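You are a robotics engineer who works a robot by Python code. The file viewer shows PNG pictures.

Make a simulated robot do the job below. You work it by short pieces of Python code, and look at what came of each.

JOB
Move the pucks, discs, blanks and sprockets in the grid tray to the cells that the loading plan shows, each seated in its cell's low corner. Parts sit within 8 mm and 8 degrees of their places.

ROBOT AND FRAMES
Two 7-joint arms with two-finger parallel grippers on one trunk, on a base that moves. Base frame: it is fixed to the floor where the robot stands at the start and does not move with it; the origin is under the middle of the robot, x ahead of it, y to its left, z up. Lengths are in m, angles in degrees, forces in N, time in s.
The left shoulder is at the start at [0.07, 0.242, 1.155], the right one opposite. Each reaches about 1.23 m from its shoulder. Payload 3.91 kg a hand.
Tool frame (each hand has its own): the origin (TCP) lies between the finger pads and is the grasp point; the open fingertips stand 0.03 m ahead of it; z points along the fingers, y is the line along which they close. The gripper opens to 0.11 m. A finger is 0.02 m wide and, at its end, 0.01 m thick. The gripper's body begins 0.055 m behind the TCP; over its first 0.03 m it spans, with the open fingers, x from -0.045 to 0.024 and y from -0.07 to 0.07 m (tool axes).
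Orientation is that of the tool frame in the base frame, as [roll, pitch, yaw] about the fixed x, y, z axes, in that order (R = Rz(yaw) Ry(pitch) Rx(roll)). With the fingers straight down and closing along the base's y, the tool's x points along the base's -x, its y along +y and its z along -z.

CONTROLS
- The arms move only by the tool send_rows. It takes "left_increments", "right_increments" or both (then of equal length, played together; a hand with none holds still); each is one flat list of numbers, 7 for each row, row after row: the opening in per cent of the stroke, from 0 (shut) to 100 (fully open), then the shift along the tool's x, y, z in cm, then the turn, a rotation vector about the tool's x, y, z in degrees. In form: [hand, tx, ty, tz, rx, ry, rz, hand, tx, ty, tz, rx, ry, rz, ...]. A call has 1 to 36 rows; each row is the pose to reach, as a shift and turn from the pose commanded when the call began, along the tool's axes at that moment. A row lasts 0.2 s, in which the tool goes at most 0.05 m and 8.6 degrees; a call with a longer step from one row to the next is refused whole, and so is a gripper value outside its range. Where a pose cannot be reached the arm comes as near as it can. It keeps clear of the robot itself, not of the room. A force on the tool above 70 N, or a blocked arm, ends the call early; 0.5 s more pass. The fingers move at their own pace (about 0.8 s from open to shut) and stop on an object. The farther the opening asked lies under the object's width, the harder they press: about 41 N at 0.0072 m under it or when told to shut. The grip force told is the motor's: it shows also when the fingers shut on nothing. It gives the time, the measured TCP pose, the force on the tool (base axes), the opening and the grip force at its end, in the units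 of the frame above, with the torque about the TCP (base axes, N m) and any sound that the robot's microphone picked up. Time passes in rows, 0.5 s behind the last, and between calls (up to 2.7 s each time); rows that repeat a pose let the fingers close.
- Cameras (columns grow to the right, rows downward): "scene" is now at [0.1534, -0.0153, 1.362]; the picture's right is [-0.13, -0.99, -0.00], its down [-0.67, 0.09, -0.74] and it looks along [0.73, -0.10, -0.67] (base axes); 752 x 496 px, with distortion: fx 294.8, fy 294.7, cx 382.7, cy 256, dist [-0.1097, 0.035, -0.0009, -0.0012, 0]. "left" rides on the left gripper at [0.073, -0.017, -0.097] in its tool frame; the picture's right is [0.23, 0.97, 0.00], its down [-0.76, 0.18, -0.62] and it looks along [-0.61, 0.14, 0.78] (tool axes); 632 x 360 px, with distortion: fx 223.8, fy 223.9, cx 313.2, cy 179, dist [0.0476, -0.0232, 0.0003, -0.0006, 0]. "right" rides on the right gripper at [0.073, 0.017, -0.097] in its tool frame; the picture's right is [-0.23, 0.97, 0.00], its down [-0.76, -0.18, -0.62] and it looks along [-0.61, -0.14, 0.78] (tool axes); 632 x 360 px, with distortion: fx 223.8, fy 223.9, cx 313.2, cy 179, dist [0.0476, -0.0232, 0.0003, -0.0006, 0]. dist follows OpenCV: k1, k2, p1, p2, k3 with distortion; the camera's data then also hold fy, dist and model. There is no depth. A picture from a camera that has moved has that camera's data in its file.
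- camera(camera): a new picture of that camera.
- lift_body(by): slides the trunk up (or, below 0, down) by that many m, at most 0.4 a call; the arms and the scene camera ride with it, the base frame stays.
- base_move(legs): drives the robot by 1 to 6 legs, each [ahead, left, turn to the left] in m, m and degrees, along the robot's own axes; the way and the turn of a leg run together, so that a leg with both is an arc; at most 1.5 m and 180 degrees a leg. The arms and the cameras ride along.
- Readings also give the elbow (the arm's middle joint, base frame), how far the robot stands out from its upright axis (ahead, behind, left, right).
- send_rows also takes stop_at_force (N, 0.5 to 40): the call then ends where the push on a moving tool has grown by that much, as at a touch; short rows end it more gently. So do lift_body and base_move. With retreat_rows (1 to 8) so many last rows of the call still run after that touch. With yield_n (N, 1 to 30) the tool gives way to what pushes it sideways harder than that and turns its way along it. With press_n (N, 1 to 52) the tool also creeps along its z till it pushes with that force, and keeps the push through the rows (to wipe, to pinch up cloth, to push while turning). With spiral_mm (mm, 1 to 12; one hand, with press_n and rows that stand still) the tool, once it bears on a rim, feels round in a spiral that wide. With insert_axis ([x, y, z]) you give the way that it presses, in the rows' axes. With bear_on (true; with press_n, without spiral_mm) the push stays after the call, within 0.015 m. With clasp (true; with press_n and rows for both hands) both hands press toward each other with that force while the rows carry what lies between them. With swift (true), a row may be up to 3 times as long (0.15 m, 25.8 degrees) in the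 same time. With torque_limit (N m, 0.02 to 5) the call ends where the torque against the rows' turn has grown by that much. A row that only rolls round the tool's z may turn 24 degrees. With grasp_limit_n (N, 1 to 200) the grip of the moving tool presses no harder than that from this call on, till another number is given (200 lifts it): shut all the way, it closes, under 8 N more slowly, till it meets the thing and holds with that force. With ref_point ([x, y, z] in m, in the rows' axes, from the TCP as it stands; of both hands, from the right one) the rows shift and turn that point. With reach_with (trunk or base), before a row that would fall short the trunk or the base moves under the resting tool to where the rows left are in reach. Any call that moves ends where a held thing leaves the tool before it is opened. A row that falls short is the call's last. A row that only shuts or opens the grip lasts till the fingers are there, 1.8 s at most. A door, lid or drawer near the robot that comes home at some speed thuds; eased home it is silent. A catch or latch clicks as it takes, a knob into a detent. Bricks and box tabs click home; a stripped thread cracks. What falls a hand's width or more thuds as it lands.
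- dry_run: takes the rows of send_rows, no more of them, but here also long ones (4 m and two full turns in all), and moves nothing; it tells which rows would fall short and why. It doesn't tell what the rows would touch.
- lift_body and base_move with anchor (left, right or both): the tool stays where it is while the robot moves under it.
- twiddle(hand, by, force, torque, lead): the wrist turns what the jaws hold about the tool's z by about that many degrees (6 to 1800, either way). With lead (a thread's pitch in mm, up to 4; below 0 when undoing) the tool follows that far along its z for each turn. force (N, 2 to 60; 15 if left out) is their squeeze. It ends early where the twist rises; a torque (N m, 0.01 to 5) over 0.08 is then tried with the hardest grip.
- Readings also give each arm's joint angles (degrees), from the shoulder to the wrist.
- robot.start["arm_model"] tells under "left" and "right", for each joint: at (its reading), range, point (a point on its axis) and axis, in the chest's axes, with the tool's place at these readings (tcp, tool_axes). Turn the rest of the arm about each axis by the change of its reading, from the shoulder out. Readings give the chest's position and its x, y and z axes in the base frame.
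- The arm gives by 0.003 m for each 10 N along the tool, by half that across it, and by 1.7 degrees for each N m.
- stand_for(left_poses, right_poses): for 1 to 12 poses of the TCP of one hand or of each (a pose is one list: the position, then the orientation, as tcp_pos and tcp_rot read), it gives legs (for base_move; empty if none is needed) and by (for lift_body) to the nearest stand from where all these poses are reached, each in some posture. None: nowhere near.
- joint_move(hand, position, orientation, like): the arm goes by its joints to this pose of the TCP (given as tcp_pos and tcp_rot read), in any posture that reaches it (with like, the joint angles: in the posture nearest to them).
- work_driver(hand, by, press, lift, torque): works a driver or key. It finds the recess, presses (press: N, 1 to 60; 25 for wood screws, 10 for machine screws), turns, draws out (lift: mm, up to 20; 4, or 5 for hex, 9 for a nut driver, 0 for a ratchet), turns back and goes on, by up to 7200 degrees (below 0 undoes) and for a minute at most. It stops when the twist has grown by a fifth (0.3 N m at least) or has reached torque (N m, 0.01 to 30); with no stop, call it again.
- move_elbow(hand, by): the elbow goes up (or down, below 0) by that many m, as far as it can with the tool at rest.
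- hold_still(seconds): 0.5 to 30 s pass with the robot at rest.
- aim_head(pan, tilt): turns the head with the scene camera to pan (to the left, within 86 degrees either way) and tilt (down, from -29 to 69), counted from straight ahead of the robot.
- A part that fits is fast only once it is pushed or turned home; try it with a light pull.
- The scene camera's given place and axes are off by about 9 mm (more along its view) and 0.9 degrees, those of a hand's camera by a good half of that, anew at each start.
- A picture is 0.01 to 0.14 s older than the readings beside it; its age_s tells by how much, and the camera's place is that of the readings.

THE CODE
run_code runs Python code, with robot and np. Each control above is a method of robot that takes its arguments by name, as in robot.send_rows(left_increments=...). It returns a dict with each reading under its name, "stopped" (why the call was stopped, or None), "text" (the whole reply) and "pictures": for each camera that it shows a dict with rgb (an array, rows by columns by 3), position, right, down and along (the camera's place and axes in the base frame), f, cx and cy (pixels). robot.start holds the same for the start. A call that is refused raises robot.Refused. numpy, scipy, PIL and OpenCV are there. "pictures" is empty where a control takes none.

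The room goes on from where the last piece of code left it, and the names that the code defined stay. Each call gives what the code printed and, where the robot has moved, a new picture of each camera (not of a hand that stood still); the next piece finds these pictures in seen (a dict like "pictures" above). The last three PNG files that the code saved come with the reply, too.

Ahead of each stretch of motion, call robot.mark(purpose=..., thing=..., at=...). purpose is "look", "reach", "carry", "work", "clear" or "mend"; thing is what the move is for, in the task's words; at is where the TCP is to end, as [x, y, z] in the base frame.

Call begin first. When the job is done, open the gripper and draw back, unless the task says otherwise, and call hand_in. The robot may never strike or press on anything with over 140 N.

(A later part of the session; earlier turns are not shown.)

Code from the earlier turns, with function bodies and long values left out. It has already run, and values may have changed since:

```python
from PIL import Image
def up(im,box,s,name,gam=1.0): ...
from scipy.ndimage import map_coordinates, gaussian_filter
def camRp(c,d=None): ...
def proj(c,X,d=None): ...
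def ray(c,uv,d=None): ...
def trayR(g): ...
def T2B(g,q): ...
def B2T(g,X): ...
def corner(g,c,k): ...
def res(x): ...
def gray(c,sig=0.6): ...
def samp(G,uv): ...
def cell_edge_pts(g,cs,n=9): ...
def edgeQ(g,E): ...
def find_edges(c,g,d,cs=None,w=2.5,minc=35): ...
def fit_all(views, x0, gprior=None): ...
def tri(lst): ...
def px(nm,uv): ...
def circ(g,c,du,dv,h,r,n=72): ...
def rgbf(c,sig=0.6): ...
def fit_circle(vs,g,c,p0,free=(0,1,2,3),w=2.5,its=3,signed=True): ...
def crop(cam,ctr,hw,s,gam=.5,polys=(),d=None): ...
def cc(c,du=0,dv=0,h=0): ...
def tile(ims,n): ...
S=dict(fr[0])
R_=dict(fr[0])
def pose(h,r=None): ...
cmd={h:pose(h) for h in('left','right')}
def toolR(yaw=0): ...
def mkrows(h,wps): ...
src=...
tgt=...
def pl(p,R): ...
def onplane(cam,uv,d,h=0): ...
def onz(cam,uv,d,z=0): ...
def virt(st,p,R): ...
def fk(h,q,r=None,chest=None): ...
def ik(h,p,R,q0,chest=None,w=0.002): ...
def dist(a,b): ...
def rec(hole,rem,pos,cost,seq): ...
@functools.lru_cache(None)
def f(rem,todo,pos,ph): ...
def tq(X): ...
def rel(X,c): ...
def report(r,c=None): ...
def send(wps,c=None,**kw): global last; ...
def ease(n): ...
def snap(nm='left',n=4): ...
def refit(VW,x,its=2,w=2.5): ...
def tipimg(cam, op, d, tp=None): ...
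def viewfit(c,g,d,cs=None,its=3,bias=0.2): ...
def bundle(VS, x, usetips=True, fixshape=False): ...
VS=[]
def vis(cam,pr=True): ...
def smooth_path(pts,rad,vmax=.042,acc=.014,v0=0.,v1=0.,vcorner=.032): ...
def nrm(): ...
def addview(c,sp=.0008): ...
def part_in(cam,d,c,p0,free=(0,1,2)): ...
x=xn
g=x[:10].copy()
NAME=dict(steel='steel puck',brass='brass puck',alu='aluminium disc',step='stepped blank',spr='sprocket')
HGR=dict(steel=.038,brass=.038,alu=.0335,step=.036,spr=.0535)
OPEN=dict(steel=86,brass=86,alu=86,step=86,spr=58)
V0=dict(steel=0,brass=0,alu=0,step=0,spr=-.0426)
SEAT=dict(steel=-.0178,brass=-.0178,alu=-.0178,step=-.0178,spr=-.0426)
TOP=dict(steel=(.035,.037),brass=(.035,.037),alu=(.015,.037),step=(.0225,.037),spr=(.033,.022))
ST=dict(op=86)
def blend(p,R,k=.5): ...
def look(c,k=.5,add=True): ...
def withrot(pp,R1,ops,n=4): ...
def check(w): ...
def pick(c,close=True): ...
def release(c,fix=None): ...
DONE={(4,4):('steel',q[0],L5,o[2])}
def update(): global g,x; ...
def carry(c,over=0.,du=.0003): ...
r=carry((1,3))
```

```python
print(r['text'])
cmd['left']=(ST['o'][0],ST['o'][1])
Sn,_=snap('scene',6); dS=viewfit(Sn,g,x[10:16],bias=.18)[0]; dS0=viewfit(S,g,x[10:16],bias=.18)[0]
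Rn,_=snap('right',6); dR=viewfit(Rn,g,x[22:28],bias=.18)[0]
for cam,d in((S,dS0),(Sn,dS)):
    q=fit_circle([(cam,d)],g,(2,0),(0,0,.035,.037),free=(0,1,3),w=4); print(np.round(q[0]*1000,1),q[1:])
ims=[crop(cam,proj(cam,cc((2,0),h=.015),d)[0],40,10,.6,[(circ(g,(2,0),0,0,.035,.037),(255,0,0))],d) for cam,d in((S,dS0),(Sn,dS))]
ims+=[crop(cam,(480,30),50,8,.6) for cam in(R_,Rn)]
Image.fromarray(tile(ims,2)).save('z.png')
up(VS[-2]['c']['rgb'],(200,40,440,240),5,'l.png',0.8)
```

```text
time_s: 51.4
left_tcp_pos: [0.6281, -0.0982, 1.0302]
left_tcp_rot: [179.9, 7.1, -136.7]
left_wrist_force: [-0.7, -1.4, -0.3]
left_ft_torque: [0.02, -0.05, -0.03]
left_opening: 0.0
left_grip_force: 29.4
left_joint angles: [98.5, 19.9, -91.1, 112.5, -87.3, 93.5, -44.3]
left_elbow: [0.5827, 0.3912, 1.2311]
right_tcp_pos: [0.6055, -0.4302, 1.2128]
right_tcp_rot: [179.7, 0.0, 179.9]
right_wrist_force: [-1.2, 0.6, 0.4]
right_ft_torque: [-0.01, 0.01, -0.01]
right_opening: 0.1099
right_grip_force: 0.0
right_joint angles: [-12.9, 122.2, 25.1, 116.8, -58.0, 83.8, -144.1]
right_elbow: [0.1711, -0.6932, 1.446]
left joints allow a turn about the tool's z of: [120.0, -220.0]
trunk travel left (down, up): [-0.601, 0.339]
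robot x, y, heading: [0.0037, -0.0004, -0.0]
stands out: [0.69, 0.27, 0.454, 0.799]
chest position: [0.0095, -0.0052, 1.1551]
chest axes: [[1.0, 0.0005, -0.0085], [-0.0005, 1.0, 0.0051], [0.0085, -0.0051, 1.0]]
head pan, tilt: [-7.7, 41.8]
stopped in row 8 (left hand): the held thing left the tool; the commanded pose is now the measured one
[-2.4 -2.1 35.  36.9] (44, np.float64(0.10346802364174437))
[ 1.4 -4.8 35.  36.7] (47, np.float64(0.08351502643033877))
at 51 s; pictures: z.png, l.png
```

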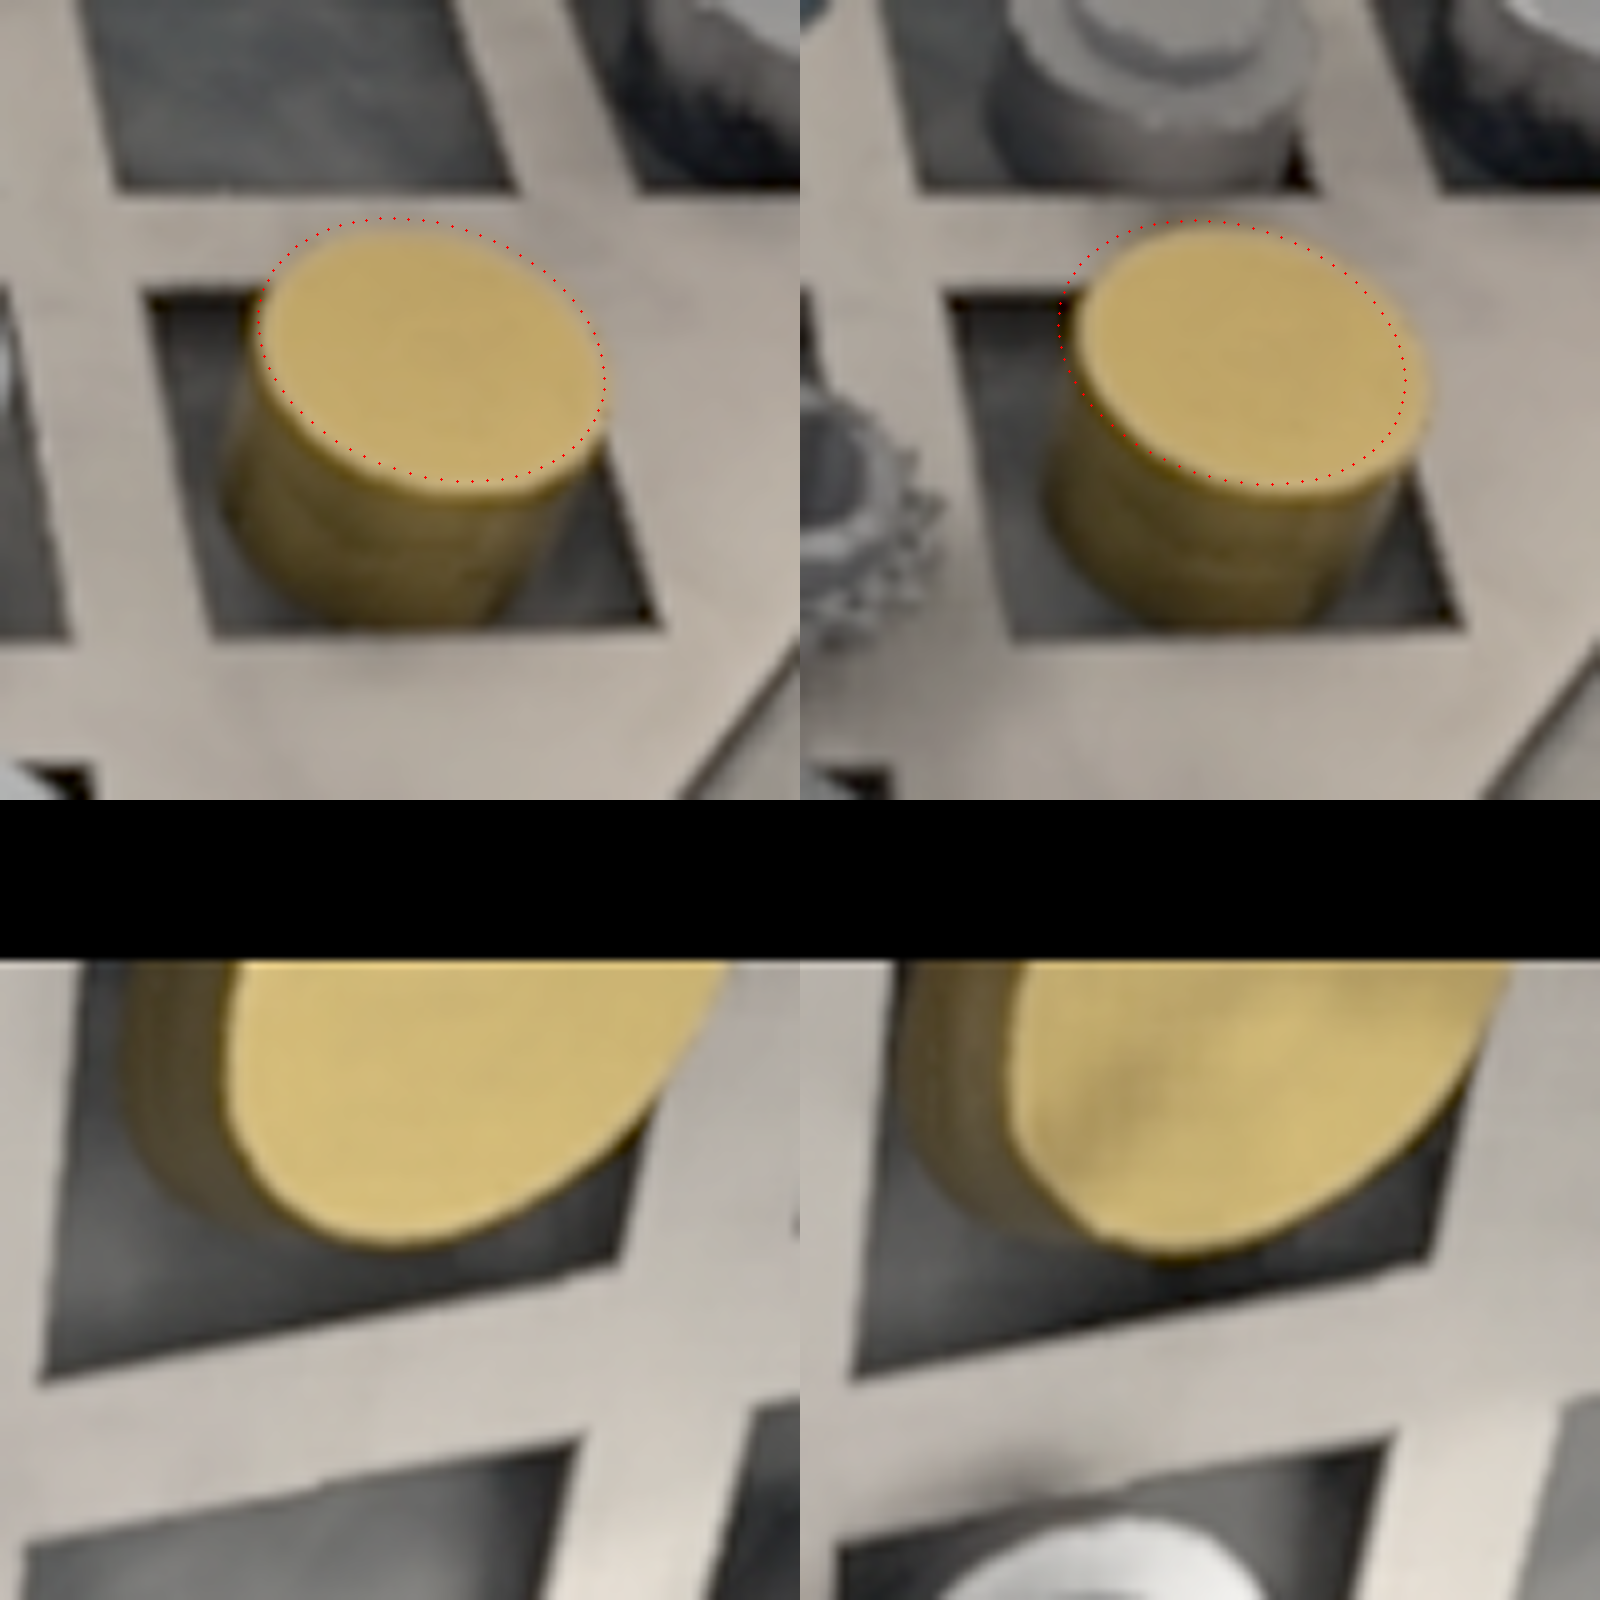

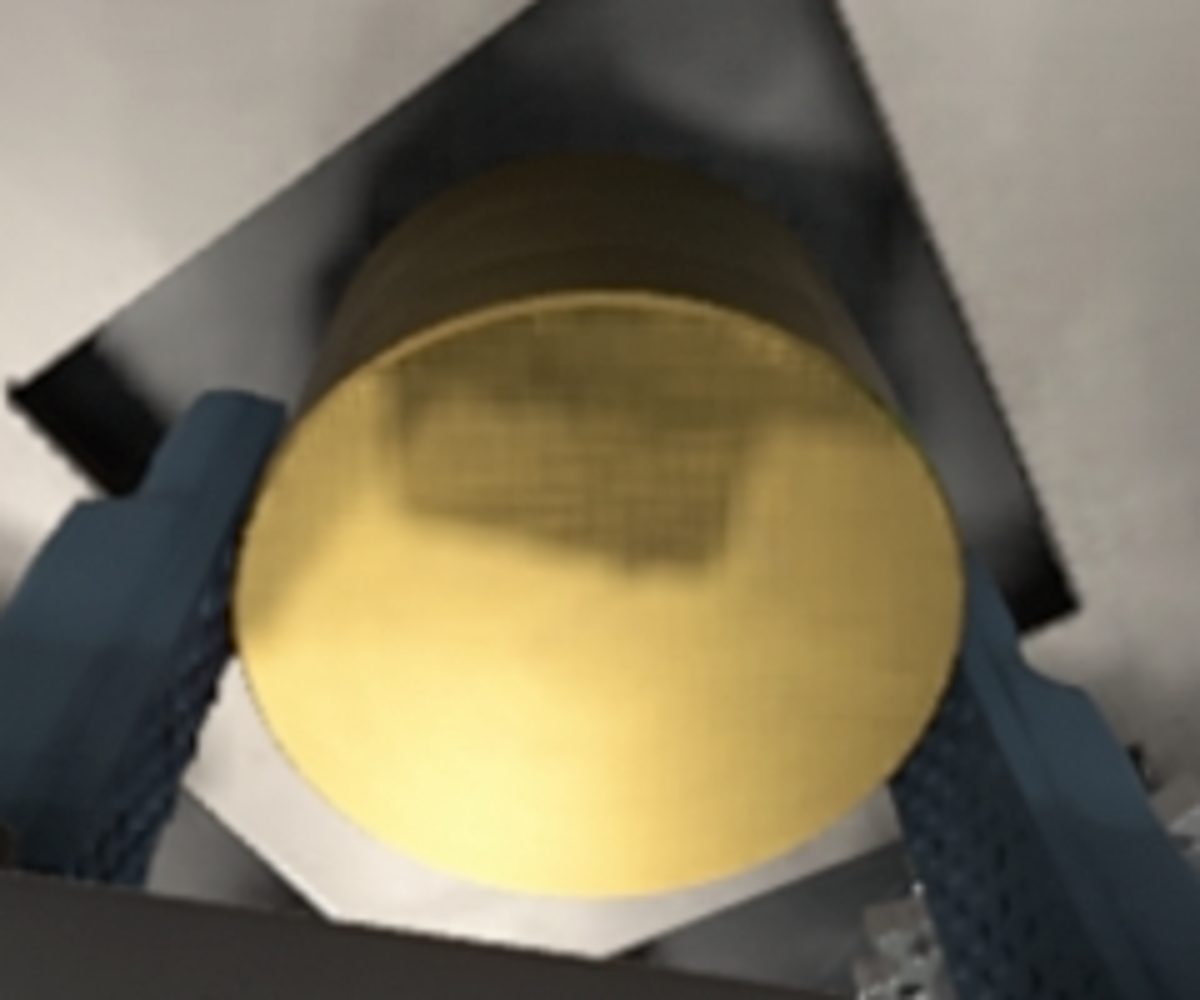

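```python
c=(2,0); p0=cmd['left'][0]; p1=cc(c,.0012,-.0048,.0335)
pp=smooth_path([p0,cc(c,.0012,-.0048,.105),p1],.035)
ops=[min(86,22*(i+1)) for i in range(len(pp))]
w=withrot(pp,toolR(),ops)+[(86,p1,toolR()),(0,p1,toolR())]
print([np.round(rel(p,c)) for p in pp])
check(w); robot.mark(purpose='mend',thing='brass puck',at=list(map(float,p1)))
r=send(w,c); t=look(c); CB0=ST['cam']; tb0=t
q=part_in(ST['cam'],ST['o'][2],c,(.001,-.005,.035,.037),free=(0,1)); print(np.round(q[0]*1000,1),q[1:])
p0=cmd['left'][0]
w=[(0,p0+nrm()*a,toolR()) for a in(.0005,.0015,.003,.0045,.006,.007,.0075,.0075,.0075,.0075)]
r=send(w,c); print(r['left_mean force'],r['left_ft_torque']); t=look(c,k=0); CB1=ST['cam']
Image.fromarray(tile([crop(c_,(318,150),100,4,.7) for c_ in(CB0,CB1)],2)).save('z.png')
```

```text
[array([-33.,  98., 115.]), array([-27.,  80., 113.]), array([-17.,  51., 110.]), array([ -7.,  19., 106.]), array([ 0., -2., 87.]), array([ 1., -5., 59.]), array([ 1., -5., 40.]), array([ 1., -5., 34.])]
t 54.2 stop None err(tray mm) [-1.9  0.9  1.3] rot [-0.47 -0.53  0.01] F [ 0.3 -2.1  1.7] open 0.0748 grip 40.9 [-0.7 -3.9 34.8] []
vis n 73 e 0.14 -cmd [-0.9  0.4  1.3] [-0.09 -0.26  0.08] -read [ 1.  -0.5  0. ] [0.38 0.27 0.08]
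  tcp in cell [ 0.3 -4.4 34.8]
[ 0.3 -5.4 35.  37. ] (41, np.float64(0.4844728657367278))
t 56.3 stop None err(tray mm) [-0.4  2.8 -5.6] rot [-0.47 -0.43  0.01] F [  0.3  -2.3 -18.3] open 0.0748 grip 40.9 [ 0.3 -1.8 36.1] []
[-0.46, -0.21, -18.28] [0.02, 0.01, 0.03]
vis n 78 e 0.16 -cmd [ 0.   0.5 -5.3] [-0.1  -0.15  0.09] -read [ 0.5 -2.3  0.4] [0.37 0.28 0.08]
  tcp in cell [ 0.8 -4.1 36.4]
at 56 s; pictures: scene, left, z.png
```

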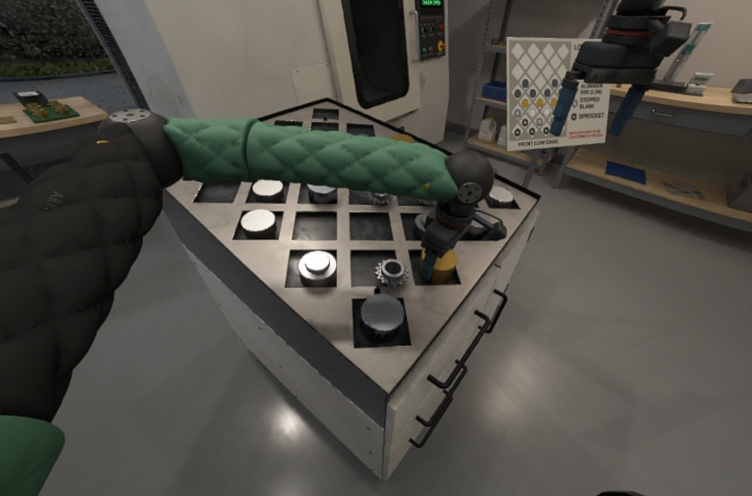

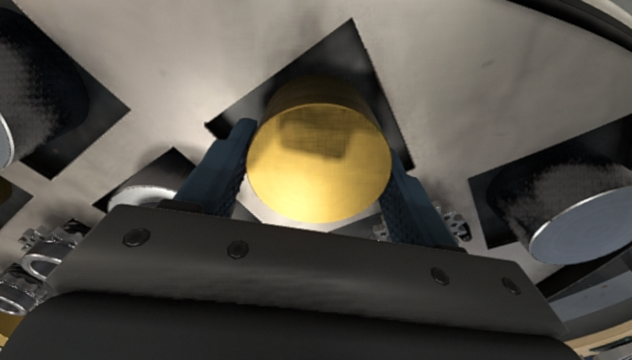

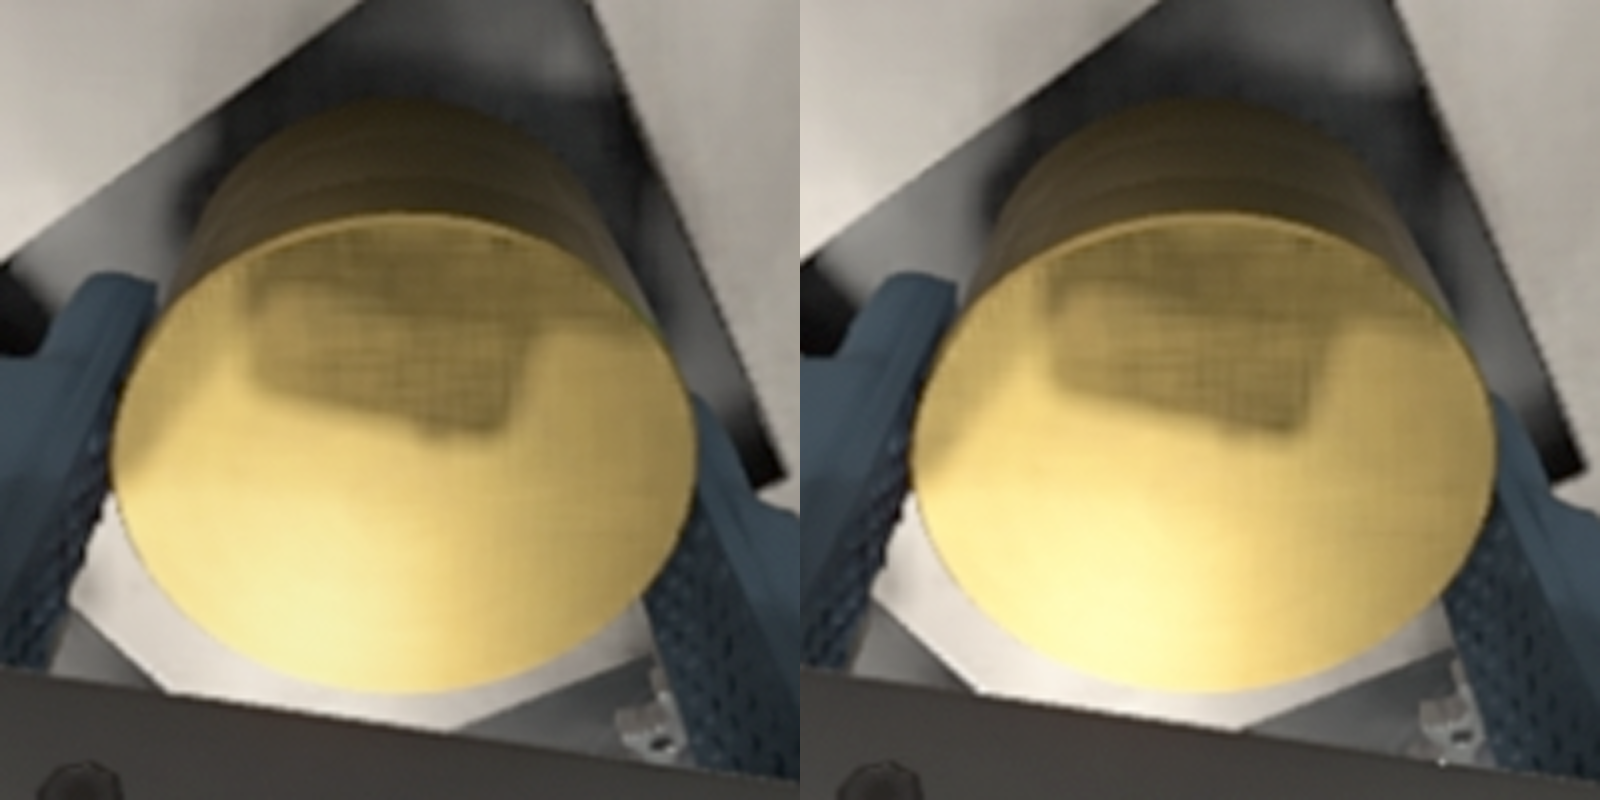

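```python
def carry(c,over=0.,du=.0003,acc=None,lifted=0.):
    k=ST['kind']; assert tgt[c]==k
    if acc is None: acc=dict(brass=.0045,steel=.008,step=.010).get(k,.014)
    n=nrm(); p0=cmd['left'][0]; h=ST['h']; v=SEAT[k]+ST['dv']-over; lift=.074
    pe=cc(c,du,v,h-(.0009 if k in('steel','brass','step') else .0004))
    top=p0+n*(lift-lifted)+(trayR(g)[:,1]*.008 if k=='spr' else 0)
    vc=min(.032,np.sqrt(acc*.06))
    pp=list(smooth_path([p0,top,cc(c,du,v+.009,h+lift),cc(c,du,v+.009,h+.012)],.030,acc=acc,vcorner=vc,v1=.008 if k=='brass' else .010))
    pp+=[cc(c,du,v+.007,h+.0055),cc(c,du,v+.003,h+.002),cc(c,du,v,h+.001),pe,pe]
    w=withrot(pp,toolR(),0)
    check(w); robot.mark(purpose='carry',thing=NAME[k],at=list(map(float,pe)))
    r=send(w,c)
    if r['stopped']: print(r['text']); t=look(c,k=1); return r
    t=look(c,k=0)
    ST['gap']=np.array([du-t[0],SEAT[k]+ST['dv']-t[1],h-t[2]]); print('  rows',len(w),'to go',np.round(ST['gap']*1000,1),'torque',r['left_ft_torque'],'j',r['left_joint angles'])
    return r
ST.update(kind='brass',dv=-.0002,h=tb0[2],op=86)
r=carry((1,3),lifted=.0075)
Image.fromarray(tile([crop(c_,(318,150),100,4,.7) for c_ in(CB0,ST['cam'])],2)).save('z.png')
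```

```text
t 61.9 stop None err(tray mm) [-0.1  1.3  0.8] rot [-0.37 -0.03  0.  ] F [ -0.2  -1.7 -12.7] open 0.0747 grip 40.4 [  0.2 -16.1  34.8] []
vis n 106 e 0.20 -cmd [0.2 0.3 1.3] [-0.27 -0.04  0.1 ] -read [ 0.3 -1.   0.5] [ 0.1  -0.01  0.09]
  tcp in cell [  0.5 -17.1  35.2]
  rows 26 to go [-0.2 -0.3 -0.4] torque [0.21, 0.05, 0.02] j [94.1, 34.6, -94.2, 112.2, -93.9, 90.1, -58.9]
at 62 s; pictures: scene, left, z.png
```

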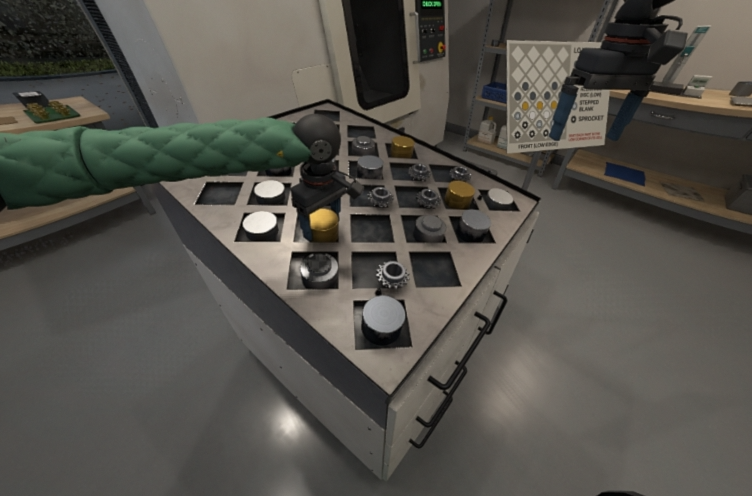

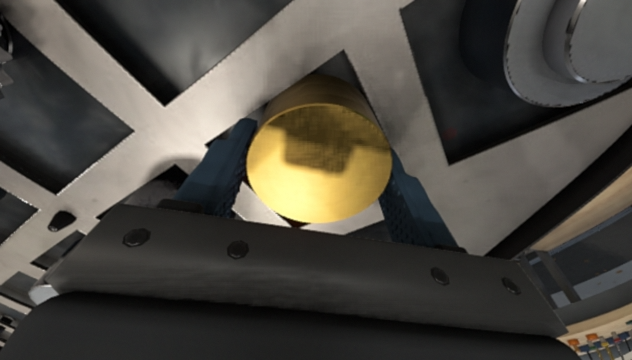

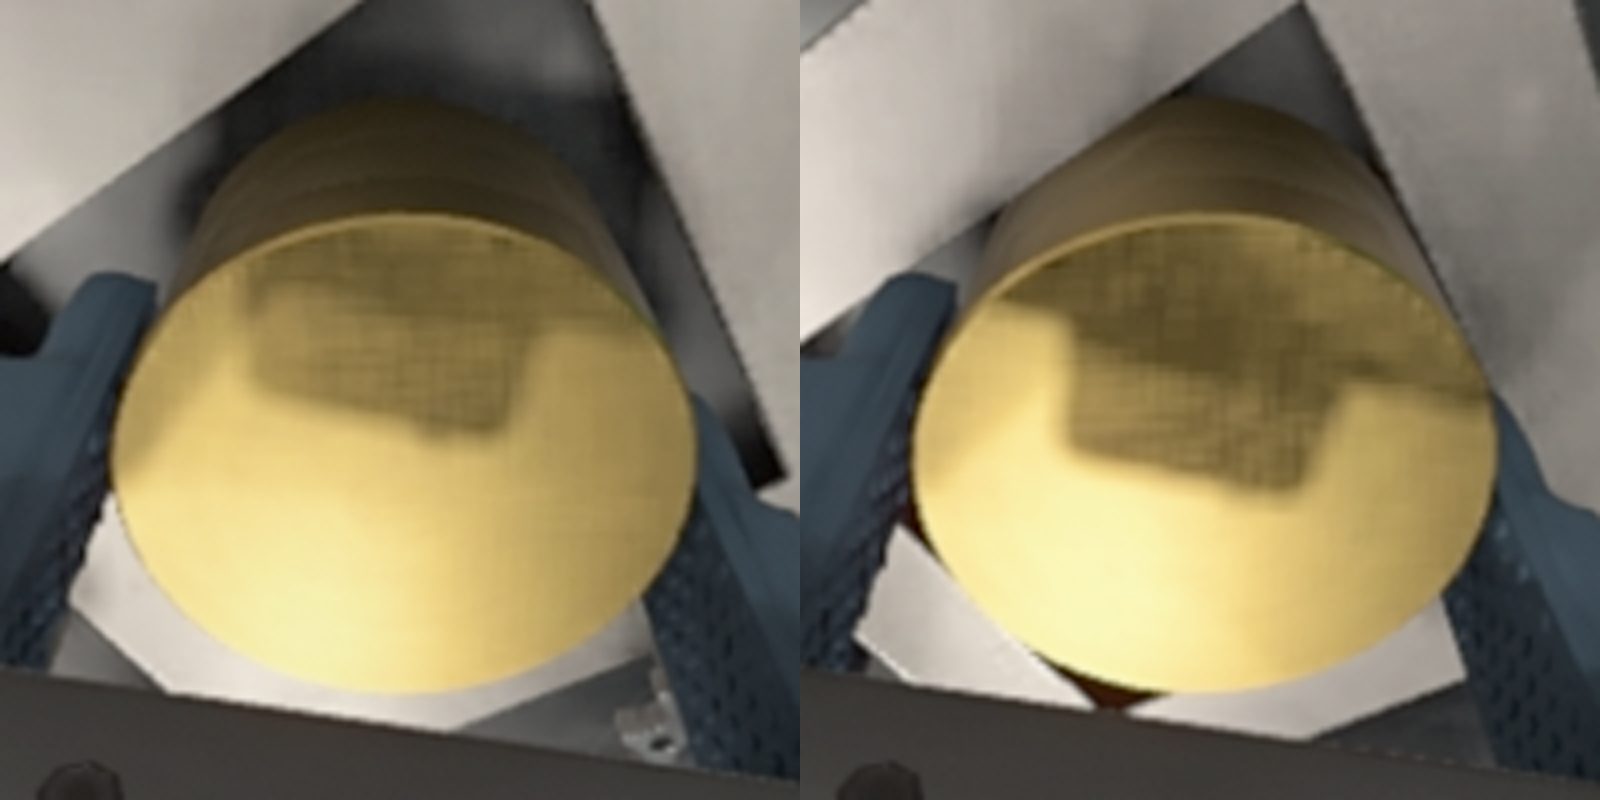

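```python
def gray(c,sig=0.6):
    a=c['rgb'].astype(float)
    if c.get('ch')=='brass': return gaussian_filter((a[...,0]-a[...,2])*1.5,sig)
    return gaussian_filter(a.mean(2),sig)
_part_in=lambda cam,d,c,p0,free,k: fit_circle([(dict(cam,ch=k),d)],g,c,p0,free=free,w=3.5,its=4,signed=False)
def partfit(c,k,v):
    best=None
    for dv in(0,-.002,.002):
        q=_part_in(ST['cam'],ST['o'][2],c,(0,v+dv)+TOP[k],(0,1),k)
        if best is None or q[1]/(q[2]+.3)>best[1]/(best[2]+.3): best=q
    return best
HGR.update(steel=.035,brass=.034,step=.0345)
def pick(c,du=0,dv=0):
    k=src[c]; p0=cmd['left'][0]; p1=cc(c,du,V0[k]+dv,HGR[k]); n=nrm(); hc=.092
    pp=smooth_path([p0,p0+n*(hc-tq(p0)[2]),p1+n*(hc-HGR[k]),p1],.026,vmax=.046,acc=.016)
    m=len(pp); ops=[ST['op']+(OPEN[k]-ST['op'])*np.clip((i-2)/max(1,m-8),0,1) for i in range(m)]
    w=withrot(pp,toolR(),ops)+[(OPEN[k],p1,toolR()),(0,p1,toolR())]
    check(w); robot.mark(purpose='reach',thing=NAME[k],at=list(map(float,p1)))
    r=send(w,c); t=look(c)
    q=partfit(c,k,V0[k]+dv); print('  part',np.round(q[0]*1000,1),q[1:])
    d_=t[1]-V0[k] if k=='spr' else t[1]-q[0][1]-.0012
    ST.update(kind=k,dv=d_,h=t[2],op=OPEN[k],pickcam=ST['cam']); print('  dv',round(d_*1000,1))
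    return r
def release(c,fix=None):
    k=ST['kind']; p,R=cmd['left']; w=[]
    if fix is not None:
        p=p+trayR(g)@np.array(fix); w=[(0,p,R)]
    w+=[(OPEN[k],p,R)]
    robot.mark(purpose='clear',thing=NAME[k],at=list(map(float,p)))
    r=send(w,c); look(c)
    q=partfit(c,k,SEAT[k]); print('  placed',c,k,np.round(q[0]*1000,1),q[1:])
    DONE[c]=(k,q[0],ST['cam'],ST['o'][2])
release((1,3),fix=(0,-.0008,0))
r=pick((0,4))
```

```text
t 63.1 stop None err(tray mm) [ 0.1  1.3 -2.1] rot [-0.27 -0.13  0.  ] F [ 0.3 -0.3  0.1] open 0.0946 grip 0.2 [  0.4 -16.9  31.8] []
vis n 92 e 0.20 -cmd [ 0.4  0.1 -0.5] [-0.26 -0.    0.12] -read [ 0.3 -1.2  1.6] [0.01 0.13 0.11]
  tcp in cell [  0.7 -18.1  33.4]
  placed (1, 3) brass [  0.4 -18.2  35.   37. ] (71, np.float64(0.26081067847039613))
t 66.3 stop None err(tray mm) [-1.5  2.4 -1.9] rot [-0.07 -0.24 -0.1 ] F [-0.2 -0.5  0.3] open 0.0745 grip 41.2 [-1.5  2.4 31.6] []
vis n 88 e 0.19 -cmd [-1.   0.5 -1.5] [-0.04 -0.32 -0.08] -read [ 0.4 -1.9  0.4] [ 0.03 -0.08  0.02]
  tcp in cell [-1.   0.5 32. ]
  part [-1.  0. 15. 37.] (72, np.float64(0.20847984004195264))
  dv -0.8
at 66 s; pictures: scene, left
```

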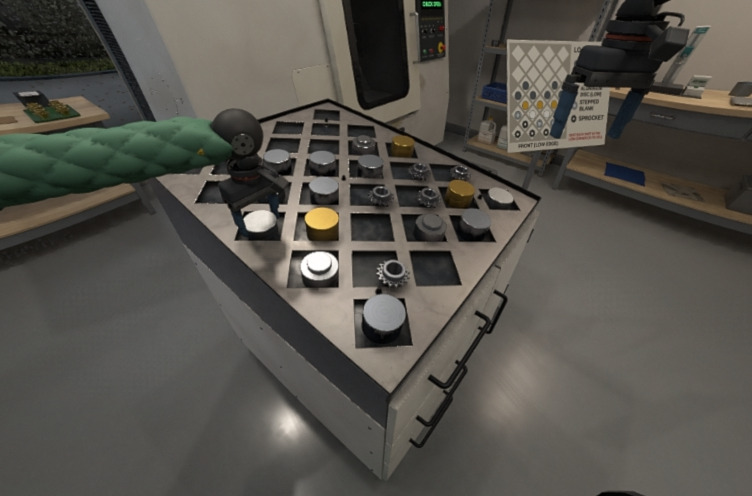

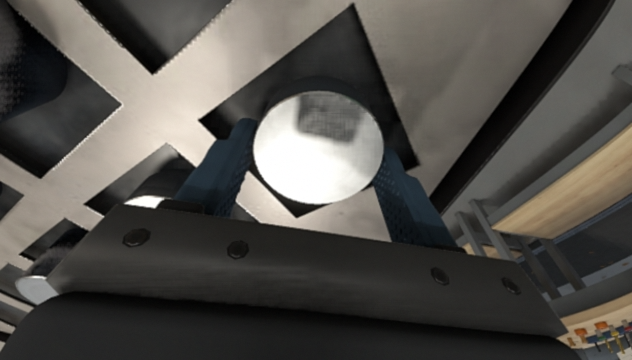

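```python
ST['dv']=-.0002; ST['h']+=.0003
r=carry((2,2))
```

```text
t 70.1 stop None err(tray mm) [-1.1  1.2 -0.2] rot [ 0.03 -0.04 -0.1 ] F [-1.6  0.2 -2.7] open 0.0745 grip 40.9 [ -0.8 -16.2  31.7] []
vis n 112 e 0.18 -cmd [0.1 0.5 0.5] [ 0.11 -0.03 -0.08] -read [ 1.2 -0.6  0.7] [0.08 0.02 0.02]
  tcp in cell [  0.4 -16.9  32.4]
  rows 18 to go [-0.1 -0.5 -0.1] torque [0.05, 0.07, 0.0] j [94.1, 21.2, -95.2, 105.3, -93.5, 89.3, -52.6]
at 70 s; pictures: scene, left
```

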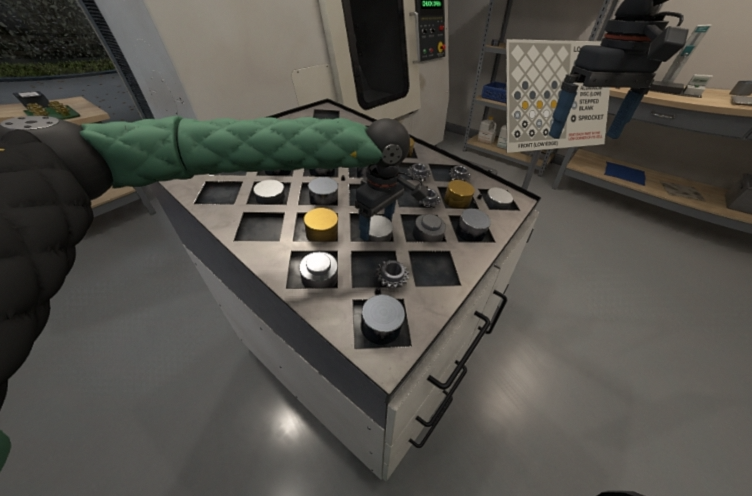

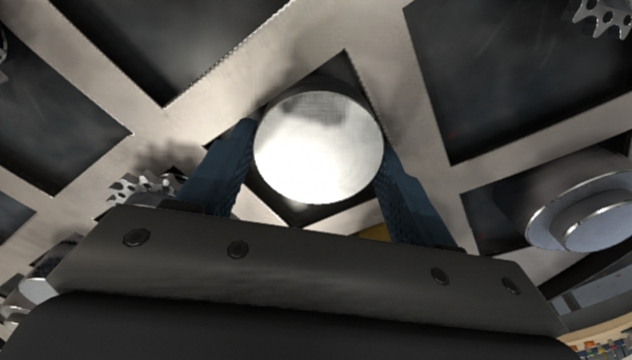

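```python
release((2,2))
r=pick((4,2))
```

```text
t 70.6 stop None err(tray mm) [-0.9  1.2 -0.3] rot [ 0.03  0.05 -0.2 ] F [ 1.  -0.4  1.1] open 0.0945 grip 0.1 [ -0.6 -16.2  31.6] []
vis n 110 e 0.16 -cmd [0.3 0.6 0.4] [ 0.12  0.1  -0.13] -read [ 1.2 -0.7  0.7] [0.09 0.05 0.07]
  tcp in cell [  0.6 -16.8  32.3]
  placed (2, 2) alu [  0.4 -17.2  15.   37. ] (72, np.float64(0.15345200324321137))
t 73.9 stop None err(tray mm) [-0.2  2.4 -1.1] rot [ 0.03  0.05 -0.2 ] F [-0.   0.8 -0.8] open 0.045 grip 40.8 [ -0.2 -40.2  52.4] []
vis n 121 e 0.17 -cmd [-0.2  1.4 -0.2] [ 0.08  0.04 -0.17] -read [-0.  -1.   0.8] [ 0.05 -0.01  0.03]
  tcp in cell [ -0.2 -41.2  53.3]
  part [ -0.6 -42.6  33.   22. ] (69, np.float64(0.539804109974181))
  dv 1.4
at 74 s; pictures: scene, left
```

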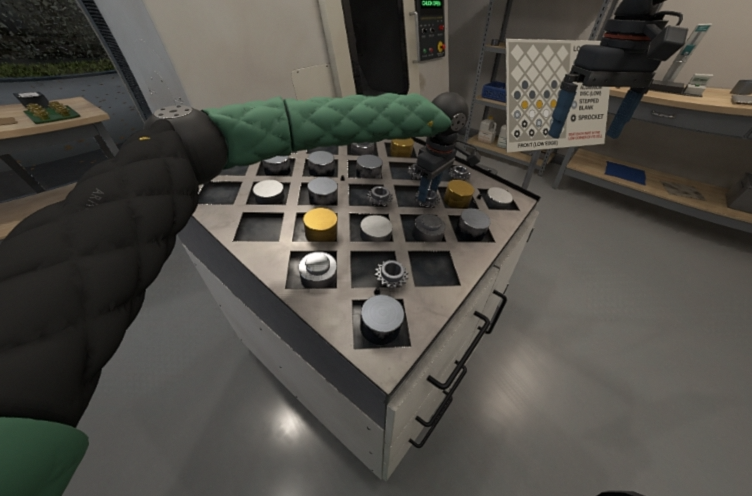

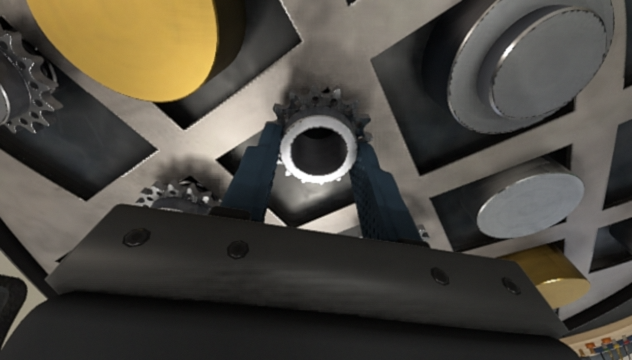

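```python
r=carry((2,0),over=.0004)
```

```text
t 77.6 stop None err(tray mm) [-0.5  0.4 -1.3] rot [ 0.13 -0.04 -0.1 ] F [-1.6  1.7 -1.2] open 0.045 grip 41.0 [ -0.2 -41.3  51.5] []
vis n 91 e 0.17 -cmd [-0.4 -0.3  0.3] [ 0.05 -0.02 -0.09] -read [ 0.1 -0.7  1.6] [-0.08  0.02  0.01]
  tcp in cell [ -0.1 -41.9  53.2]
  rows 18 to go [0.4 0.7 0.1] torque [0.1, -0.02, 0.0] j [94.3, 6.0, -94.7, 110.3, -91.8, 90.4, -32.5]
at 78 s; pictures: scene, left
```

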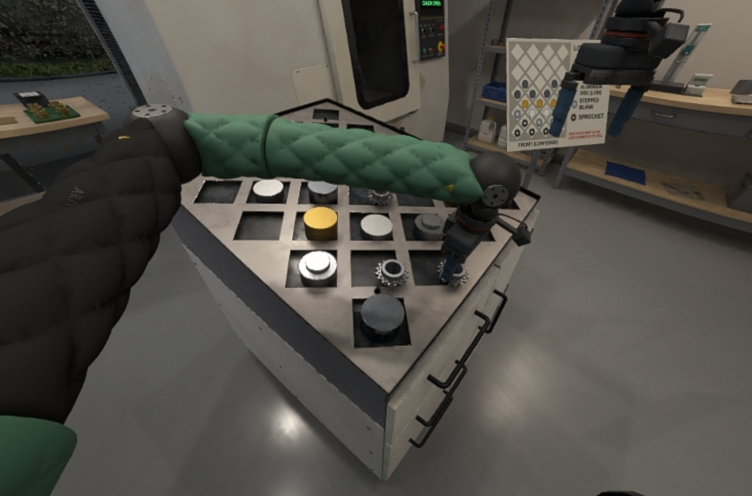

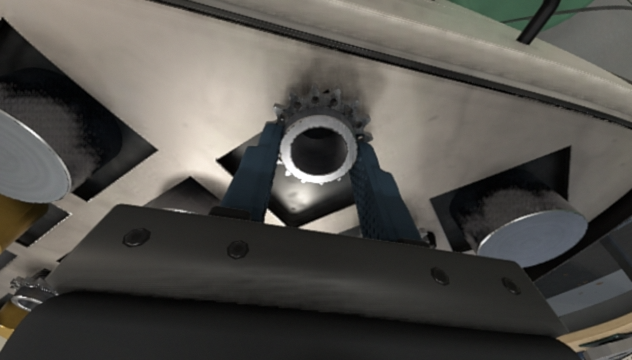

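```python
release((2,0))
r=pick((0,0))
```

```text
t 78.2 stop None err(tray mm) [ 0.6 -0.8 -0.1] rot [-0.37 -0.25 -0.19] F [-0.6  0.  -1.2] open 0.064 grip 0.2 [  0.9 -42.4  52.8] []
vis n 86 e 0.15 -cmd [ 0.5 -1.2 -0.2] [-0.23 -0.17 -0.09] -read [-0.1 -0.4 -0.1] [0.14 0.09 0.1 ]
  tcp in cell [  0.8 -42.8  52.7]
  placed (2, 0) spr [ -0.2 -43.5  33.   22. ] (69, np.float64(0.5795007900297053))
t 81.4 stop None err(tray mm) [-1.4  0.5 -0.4] rot [-0.07  0.15 -0.2 ] F [ 0.8 -0.1  1.9] open 0.0747 grip 40.7 [-1.4  0.5 34.6] []
vis n 64 e 0.21 -cmd [ 0.8 -0.4  0.2] [ 0.05  0.19 -0.07] -read [ 2.1 -0.9  0.6] [0.12 0.04 0.12]
  tcp in cell [ 0.8 -0.4 35.2]
  part [ 0.4 -1.4 35.  37. ] (49, np.float64(0.2888349499508433))
  dv -0.2
at 81 s; pictures: scene, left
```

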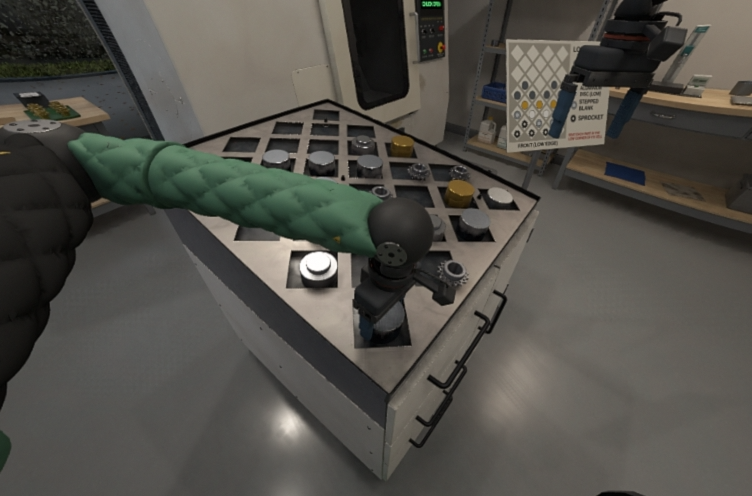

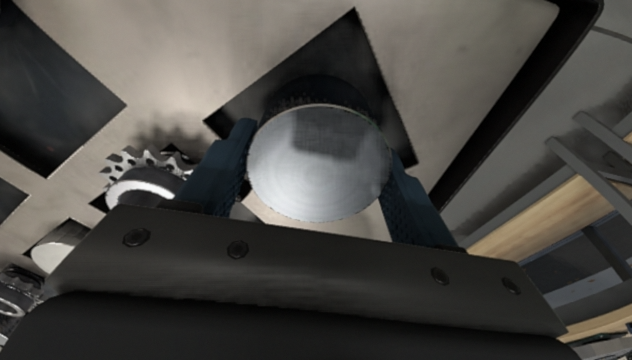

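```python
def carry(c,over=0.,du=.0003,acc=None):
    k=ST['kind']; assert tgt[c]==k
    if acc is None: acc=dict(brass=.0045,steel=.007,step=.009).get(k,.014)
    n=nrm(); p0=cmd['left'][0]; h=ST['h']; v=SEAT[k]+ST['dv']-over; lift=.074
    heavy=k in('steel','brass','step')
    pe=cc(c,du,v,h-(.0009 if heavy else .0004))
    top=p0+n*lift+(trayR(g)[:,1]*.008 if k=='spr' else 0)
    vc=min(.032,np.sqrt(acc*.06))
    pre=[p0+n*a for a in({'brass':(.001,.0028,.0048,.007),'steel':(.0015,.004,.007),'step':(.002,.006)}.get(k,()))]
    pp=pre+list(smooth_path([pre[-1] if pre else p0,top,cc(c,du,v+.009,h+lift),cc(c,du,v+.009,h+.012)],.030,acc=acc,vcorner=vc,v0=.0025 if pre else 0,v1=.008 if k=='brass' else .010))
    pp+=[cc(c,du,v+.007,h+.0055),cc(c,du,v+.003,h+.002),cc(c,du,v,h+.001),pe,pe]
    w=withrot(pp,toolR(),0)
    check(w); robot.mark(purpose='carry',thing=NAME[k],at=list(map(float,pe)))
    r=send(w,c)
    if r['stopped']: print(r['text']); t=look(c,k=1); return r
    t=look(c,k=0)
    ST['gap']=np.array([du-t[0],SEAT[k]+ST['dv']-t[1],h-t[2]]); print('  rows',len(w),'to go',np.round(ST['gap']*1000,1),'torque',r['left_ft_torque'],'j',r['left_joint angles'])
    return r
r=carry((0,4),over=.0005)
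```

```text
t 87.0 stop None err(tray mm) [-0.6  2.5  0.1] rot [ 0.53 -0.29  0.3 ] F [  6.5   5.5 -13.9] open 0.0747 grip 41.1 [ -0.3 -15.4  34.4] []
vis n 88 e 0.19 -cmd [-0.3  0.4  1.6] [ 0.45 -0.22  0.39] -read [ 0.4 -2.   1.4] [-0.08  0.07  0.09]
  tcp in cell [  0.  -17.5  35.8]
  rows 27 to go [ 0.3  0.1 -0.7] torque [0.05, -0.19, -0.03] j [94.5, 47.6, -93.3, 116.1, -94.9, 90.8, -67.8]
at 87 s; pictures: scene, left
```

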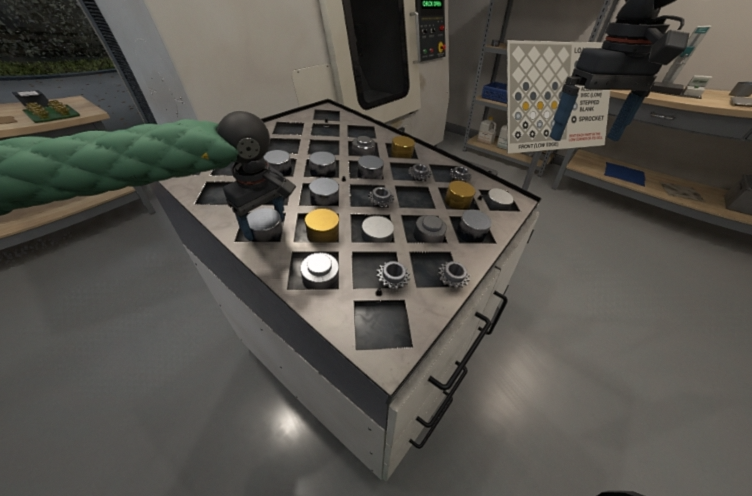

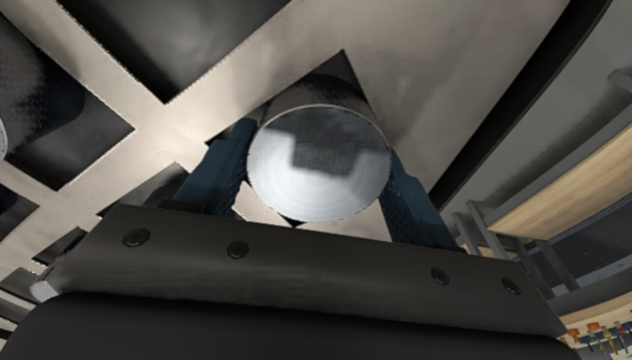

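```python
release((0,4),fix=(.001,.0003,-.001))
r=pick((1,5))
```

```text
t 88.0 stop None err(tray mm) [ 0.1  1.4 -0.4] rot [0.03 0.01 0.3 ] F [ 0.  -0.5 -0.2] open 0.0947 grip 0.0 [  1.4 -16.2  32.9] []
vis n 78 e 0.22 -cmd [-0.8 -0.4 -0.6] [-0.12 -0.13  0.32] -read [-0.9 -1.8 -0.2] [-0.15 -0.14  0.02]
  tcp in cell [  0.5 -18.   32.7]
  placed (0, 4) steel [ -0.2 -18.1  35.   37. ] (54, np.float64(0.7622562493351123))
t 91.0 stop None err(tray mm) [-1.3  1.3 -0.4] rot [-0.27 -0.04 -0.1 ] F [ 0.4 -1.3 -0.8] open 0.0744 grip 40.6 [-1.3  1.3 33.1] []
vis n 107 e 0.18 -cmd [-1.6 -1.2  1. ] [-0.04  0.02 -0.18] -read [-0.2 -2.5  1.3] [ 0.23  0.06 -0.08]
  tcp in cell [-1.6 -1.2 34.5]
  part [-1.7 -0.8 15.  37. ] (72, np.float64(0.22472090664274574))
  dv -1.6
at 91 s; pictures: scene, left
```

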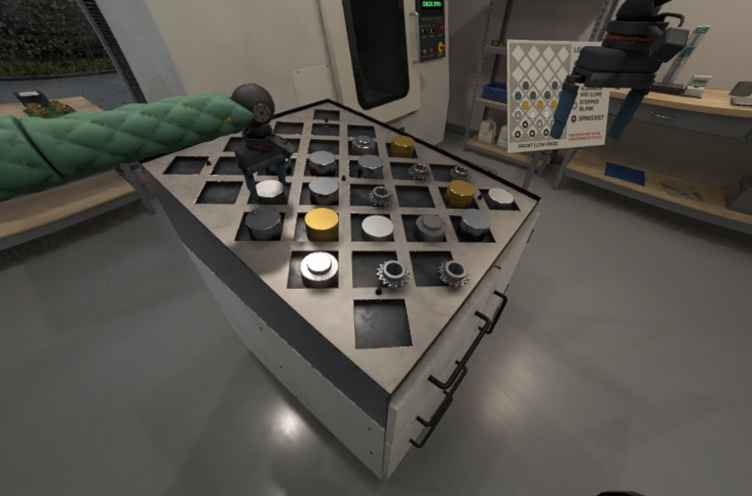

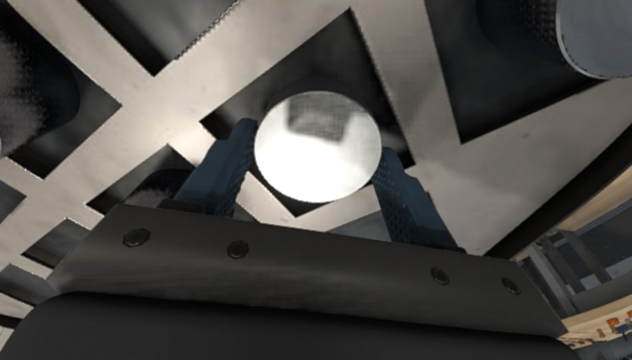

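```python
ST['dv']=-.0009
r=carry((4,2))
```

```text
t 95.3 stop None err(tray mm) [ 0.6  2.  -0.9] rot [ 0.13 -0.14 -0.1 ] F [ 0.6 -0.5 -3.9] open 0.0744 grip 40.8 [  0.9 -16.1  33.2] []
vis n 111 e 0.22 -cmd [0.4 0.7 0.9] [ 0.22 -0.04 -0.1 ] -read [-0.1 -1.4  1.8] [ 0.09  0.1  -0.  ]
  tcp in cell [  0.7 -17.4  35. ]
  rows 21 to go [-0.4 -0.7 -0.5] torque [0.0, 0.02, 0.03] j [92.8, 4.1, -93.9, 76.3, -93.4, 89.6, -64.4]
at 95 s; pictures: scene, left
```

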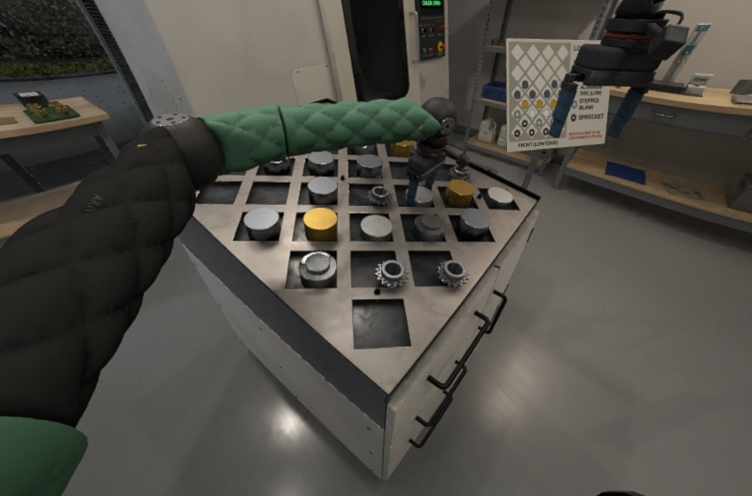

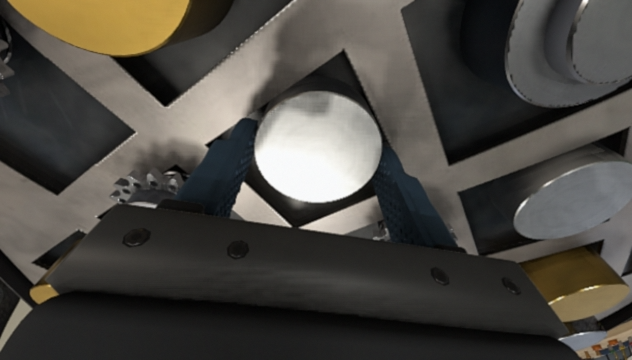

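```python
release((4,2),fix=(-.0002,-.0009,-.0006))
r=pick((3,3))
```

```text
t 96.0 stop None err(tray mm) [ 1.4  1.  -2.3] rot [ 0.13 -0.04 -0.1 ] F [ 0.1  0.  -0.2] open 0.0942 grip 0.0 [  1.5 -18.   31.2] []
vis n 99 e 0.20 -cmd [1.2 0.6 0.8] [ 0.17  0.03 -0.09] -read [-0.2 -0.4  3.1] [0.04 0.07 0.01]
  tcp in cell [  1.3 -18.4  34.3]
  placed (4, 2) alu [  0.2 -17.3  15.   37. ] (72, np.float64(0.1202526010342747))
t 99.0 stop None err(tray mm) [ 0.8  0.7 -2.6] rot [-0.27 -0.04 -0.1 ] F [0.2 0.2 0.2] open 0.0449 grip 40.7 [  0.8 -41.9  50.9] []
vis n 154 e 0.14 -cmd [ 0.3  0.1 -0.4] [-0.19 -0.02 -0.09] -read [-0.5 -0.6  2.1] [0.08 0.03 0.01]
  tcp in cell [  0.3 -42.5  53.1]
  part [  0.1 -43.4  33.   22. ] (64, np.float64(0.6416480054130033))
  dv 0.1
at 99 s; pictures: scene, left
```

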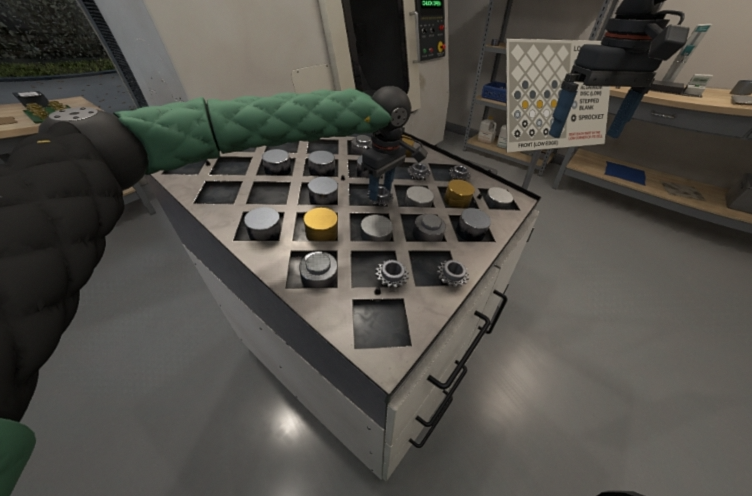

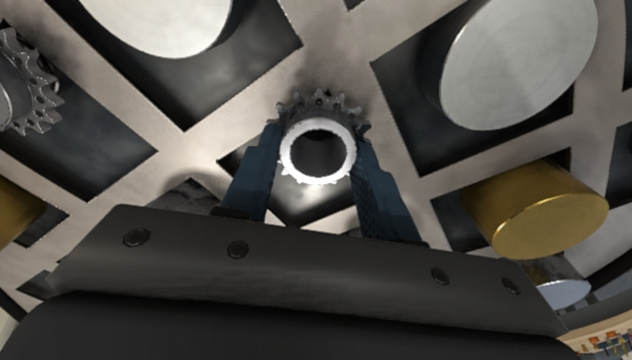

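```python
r=carry((0,0),over=.0002)
```

```text
t 103.3 stop None err(tray mm) [ 0.7  2.  -0.1] rot [ 0.03 -0.13  0.  ] F [0.4 2.6 3. ] open 0.0449 grip 41.0 [  1.  -40.7  52.6] []
vis n 77 e 0.23 -cmd [1.2 0.5 0.2] [ 0.12 -0.21  0.  ] -read [ 0.5 -1.5  0.2] [ 0.09 -0.08 -0.  ]
  tcp in cell [  1.5 -42.2  52.8]
  rows 21 to go [-1.2 -0.3  0.2] torque [-0.02, -0.06, 0.0] j [94.2, 16.4, -95.3, 134.1, -93.0, 90.8, -19.0]
at 103 s; pictures: scene, left
```

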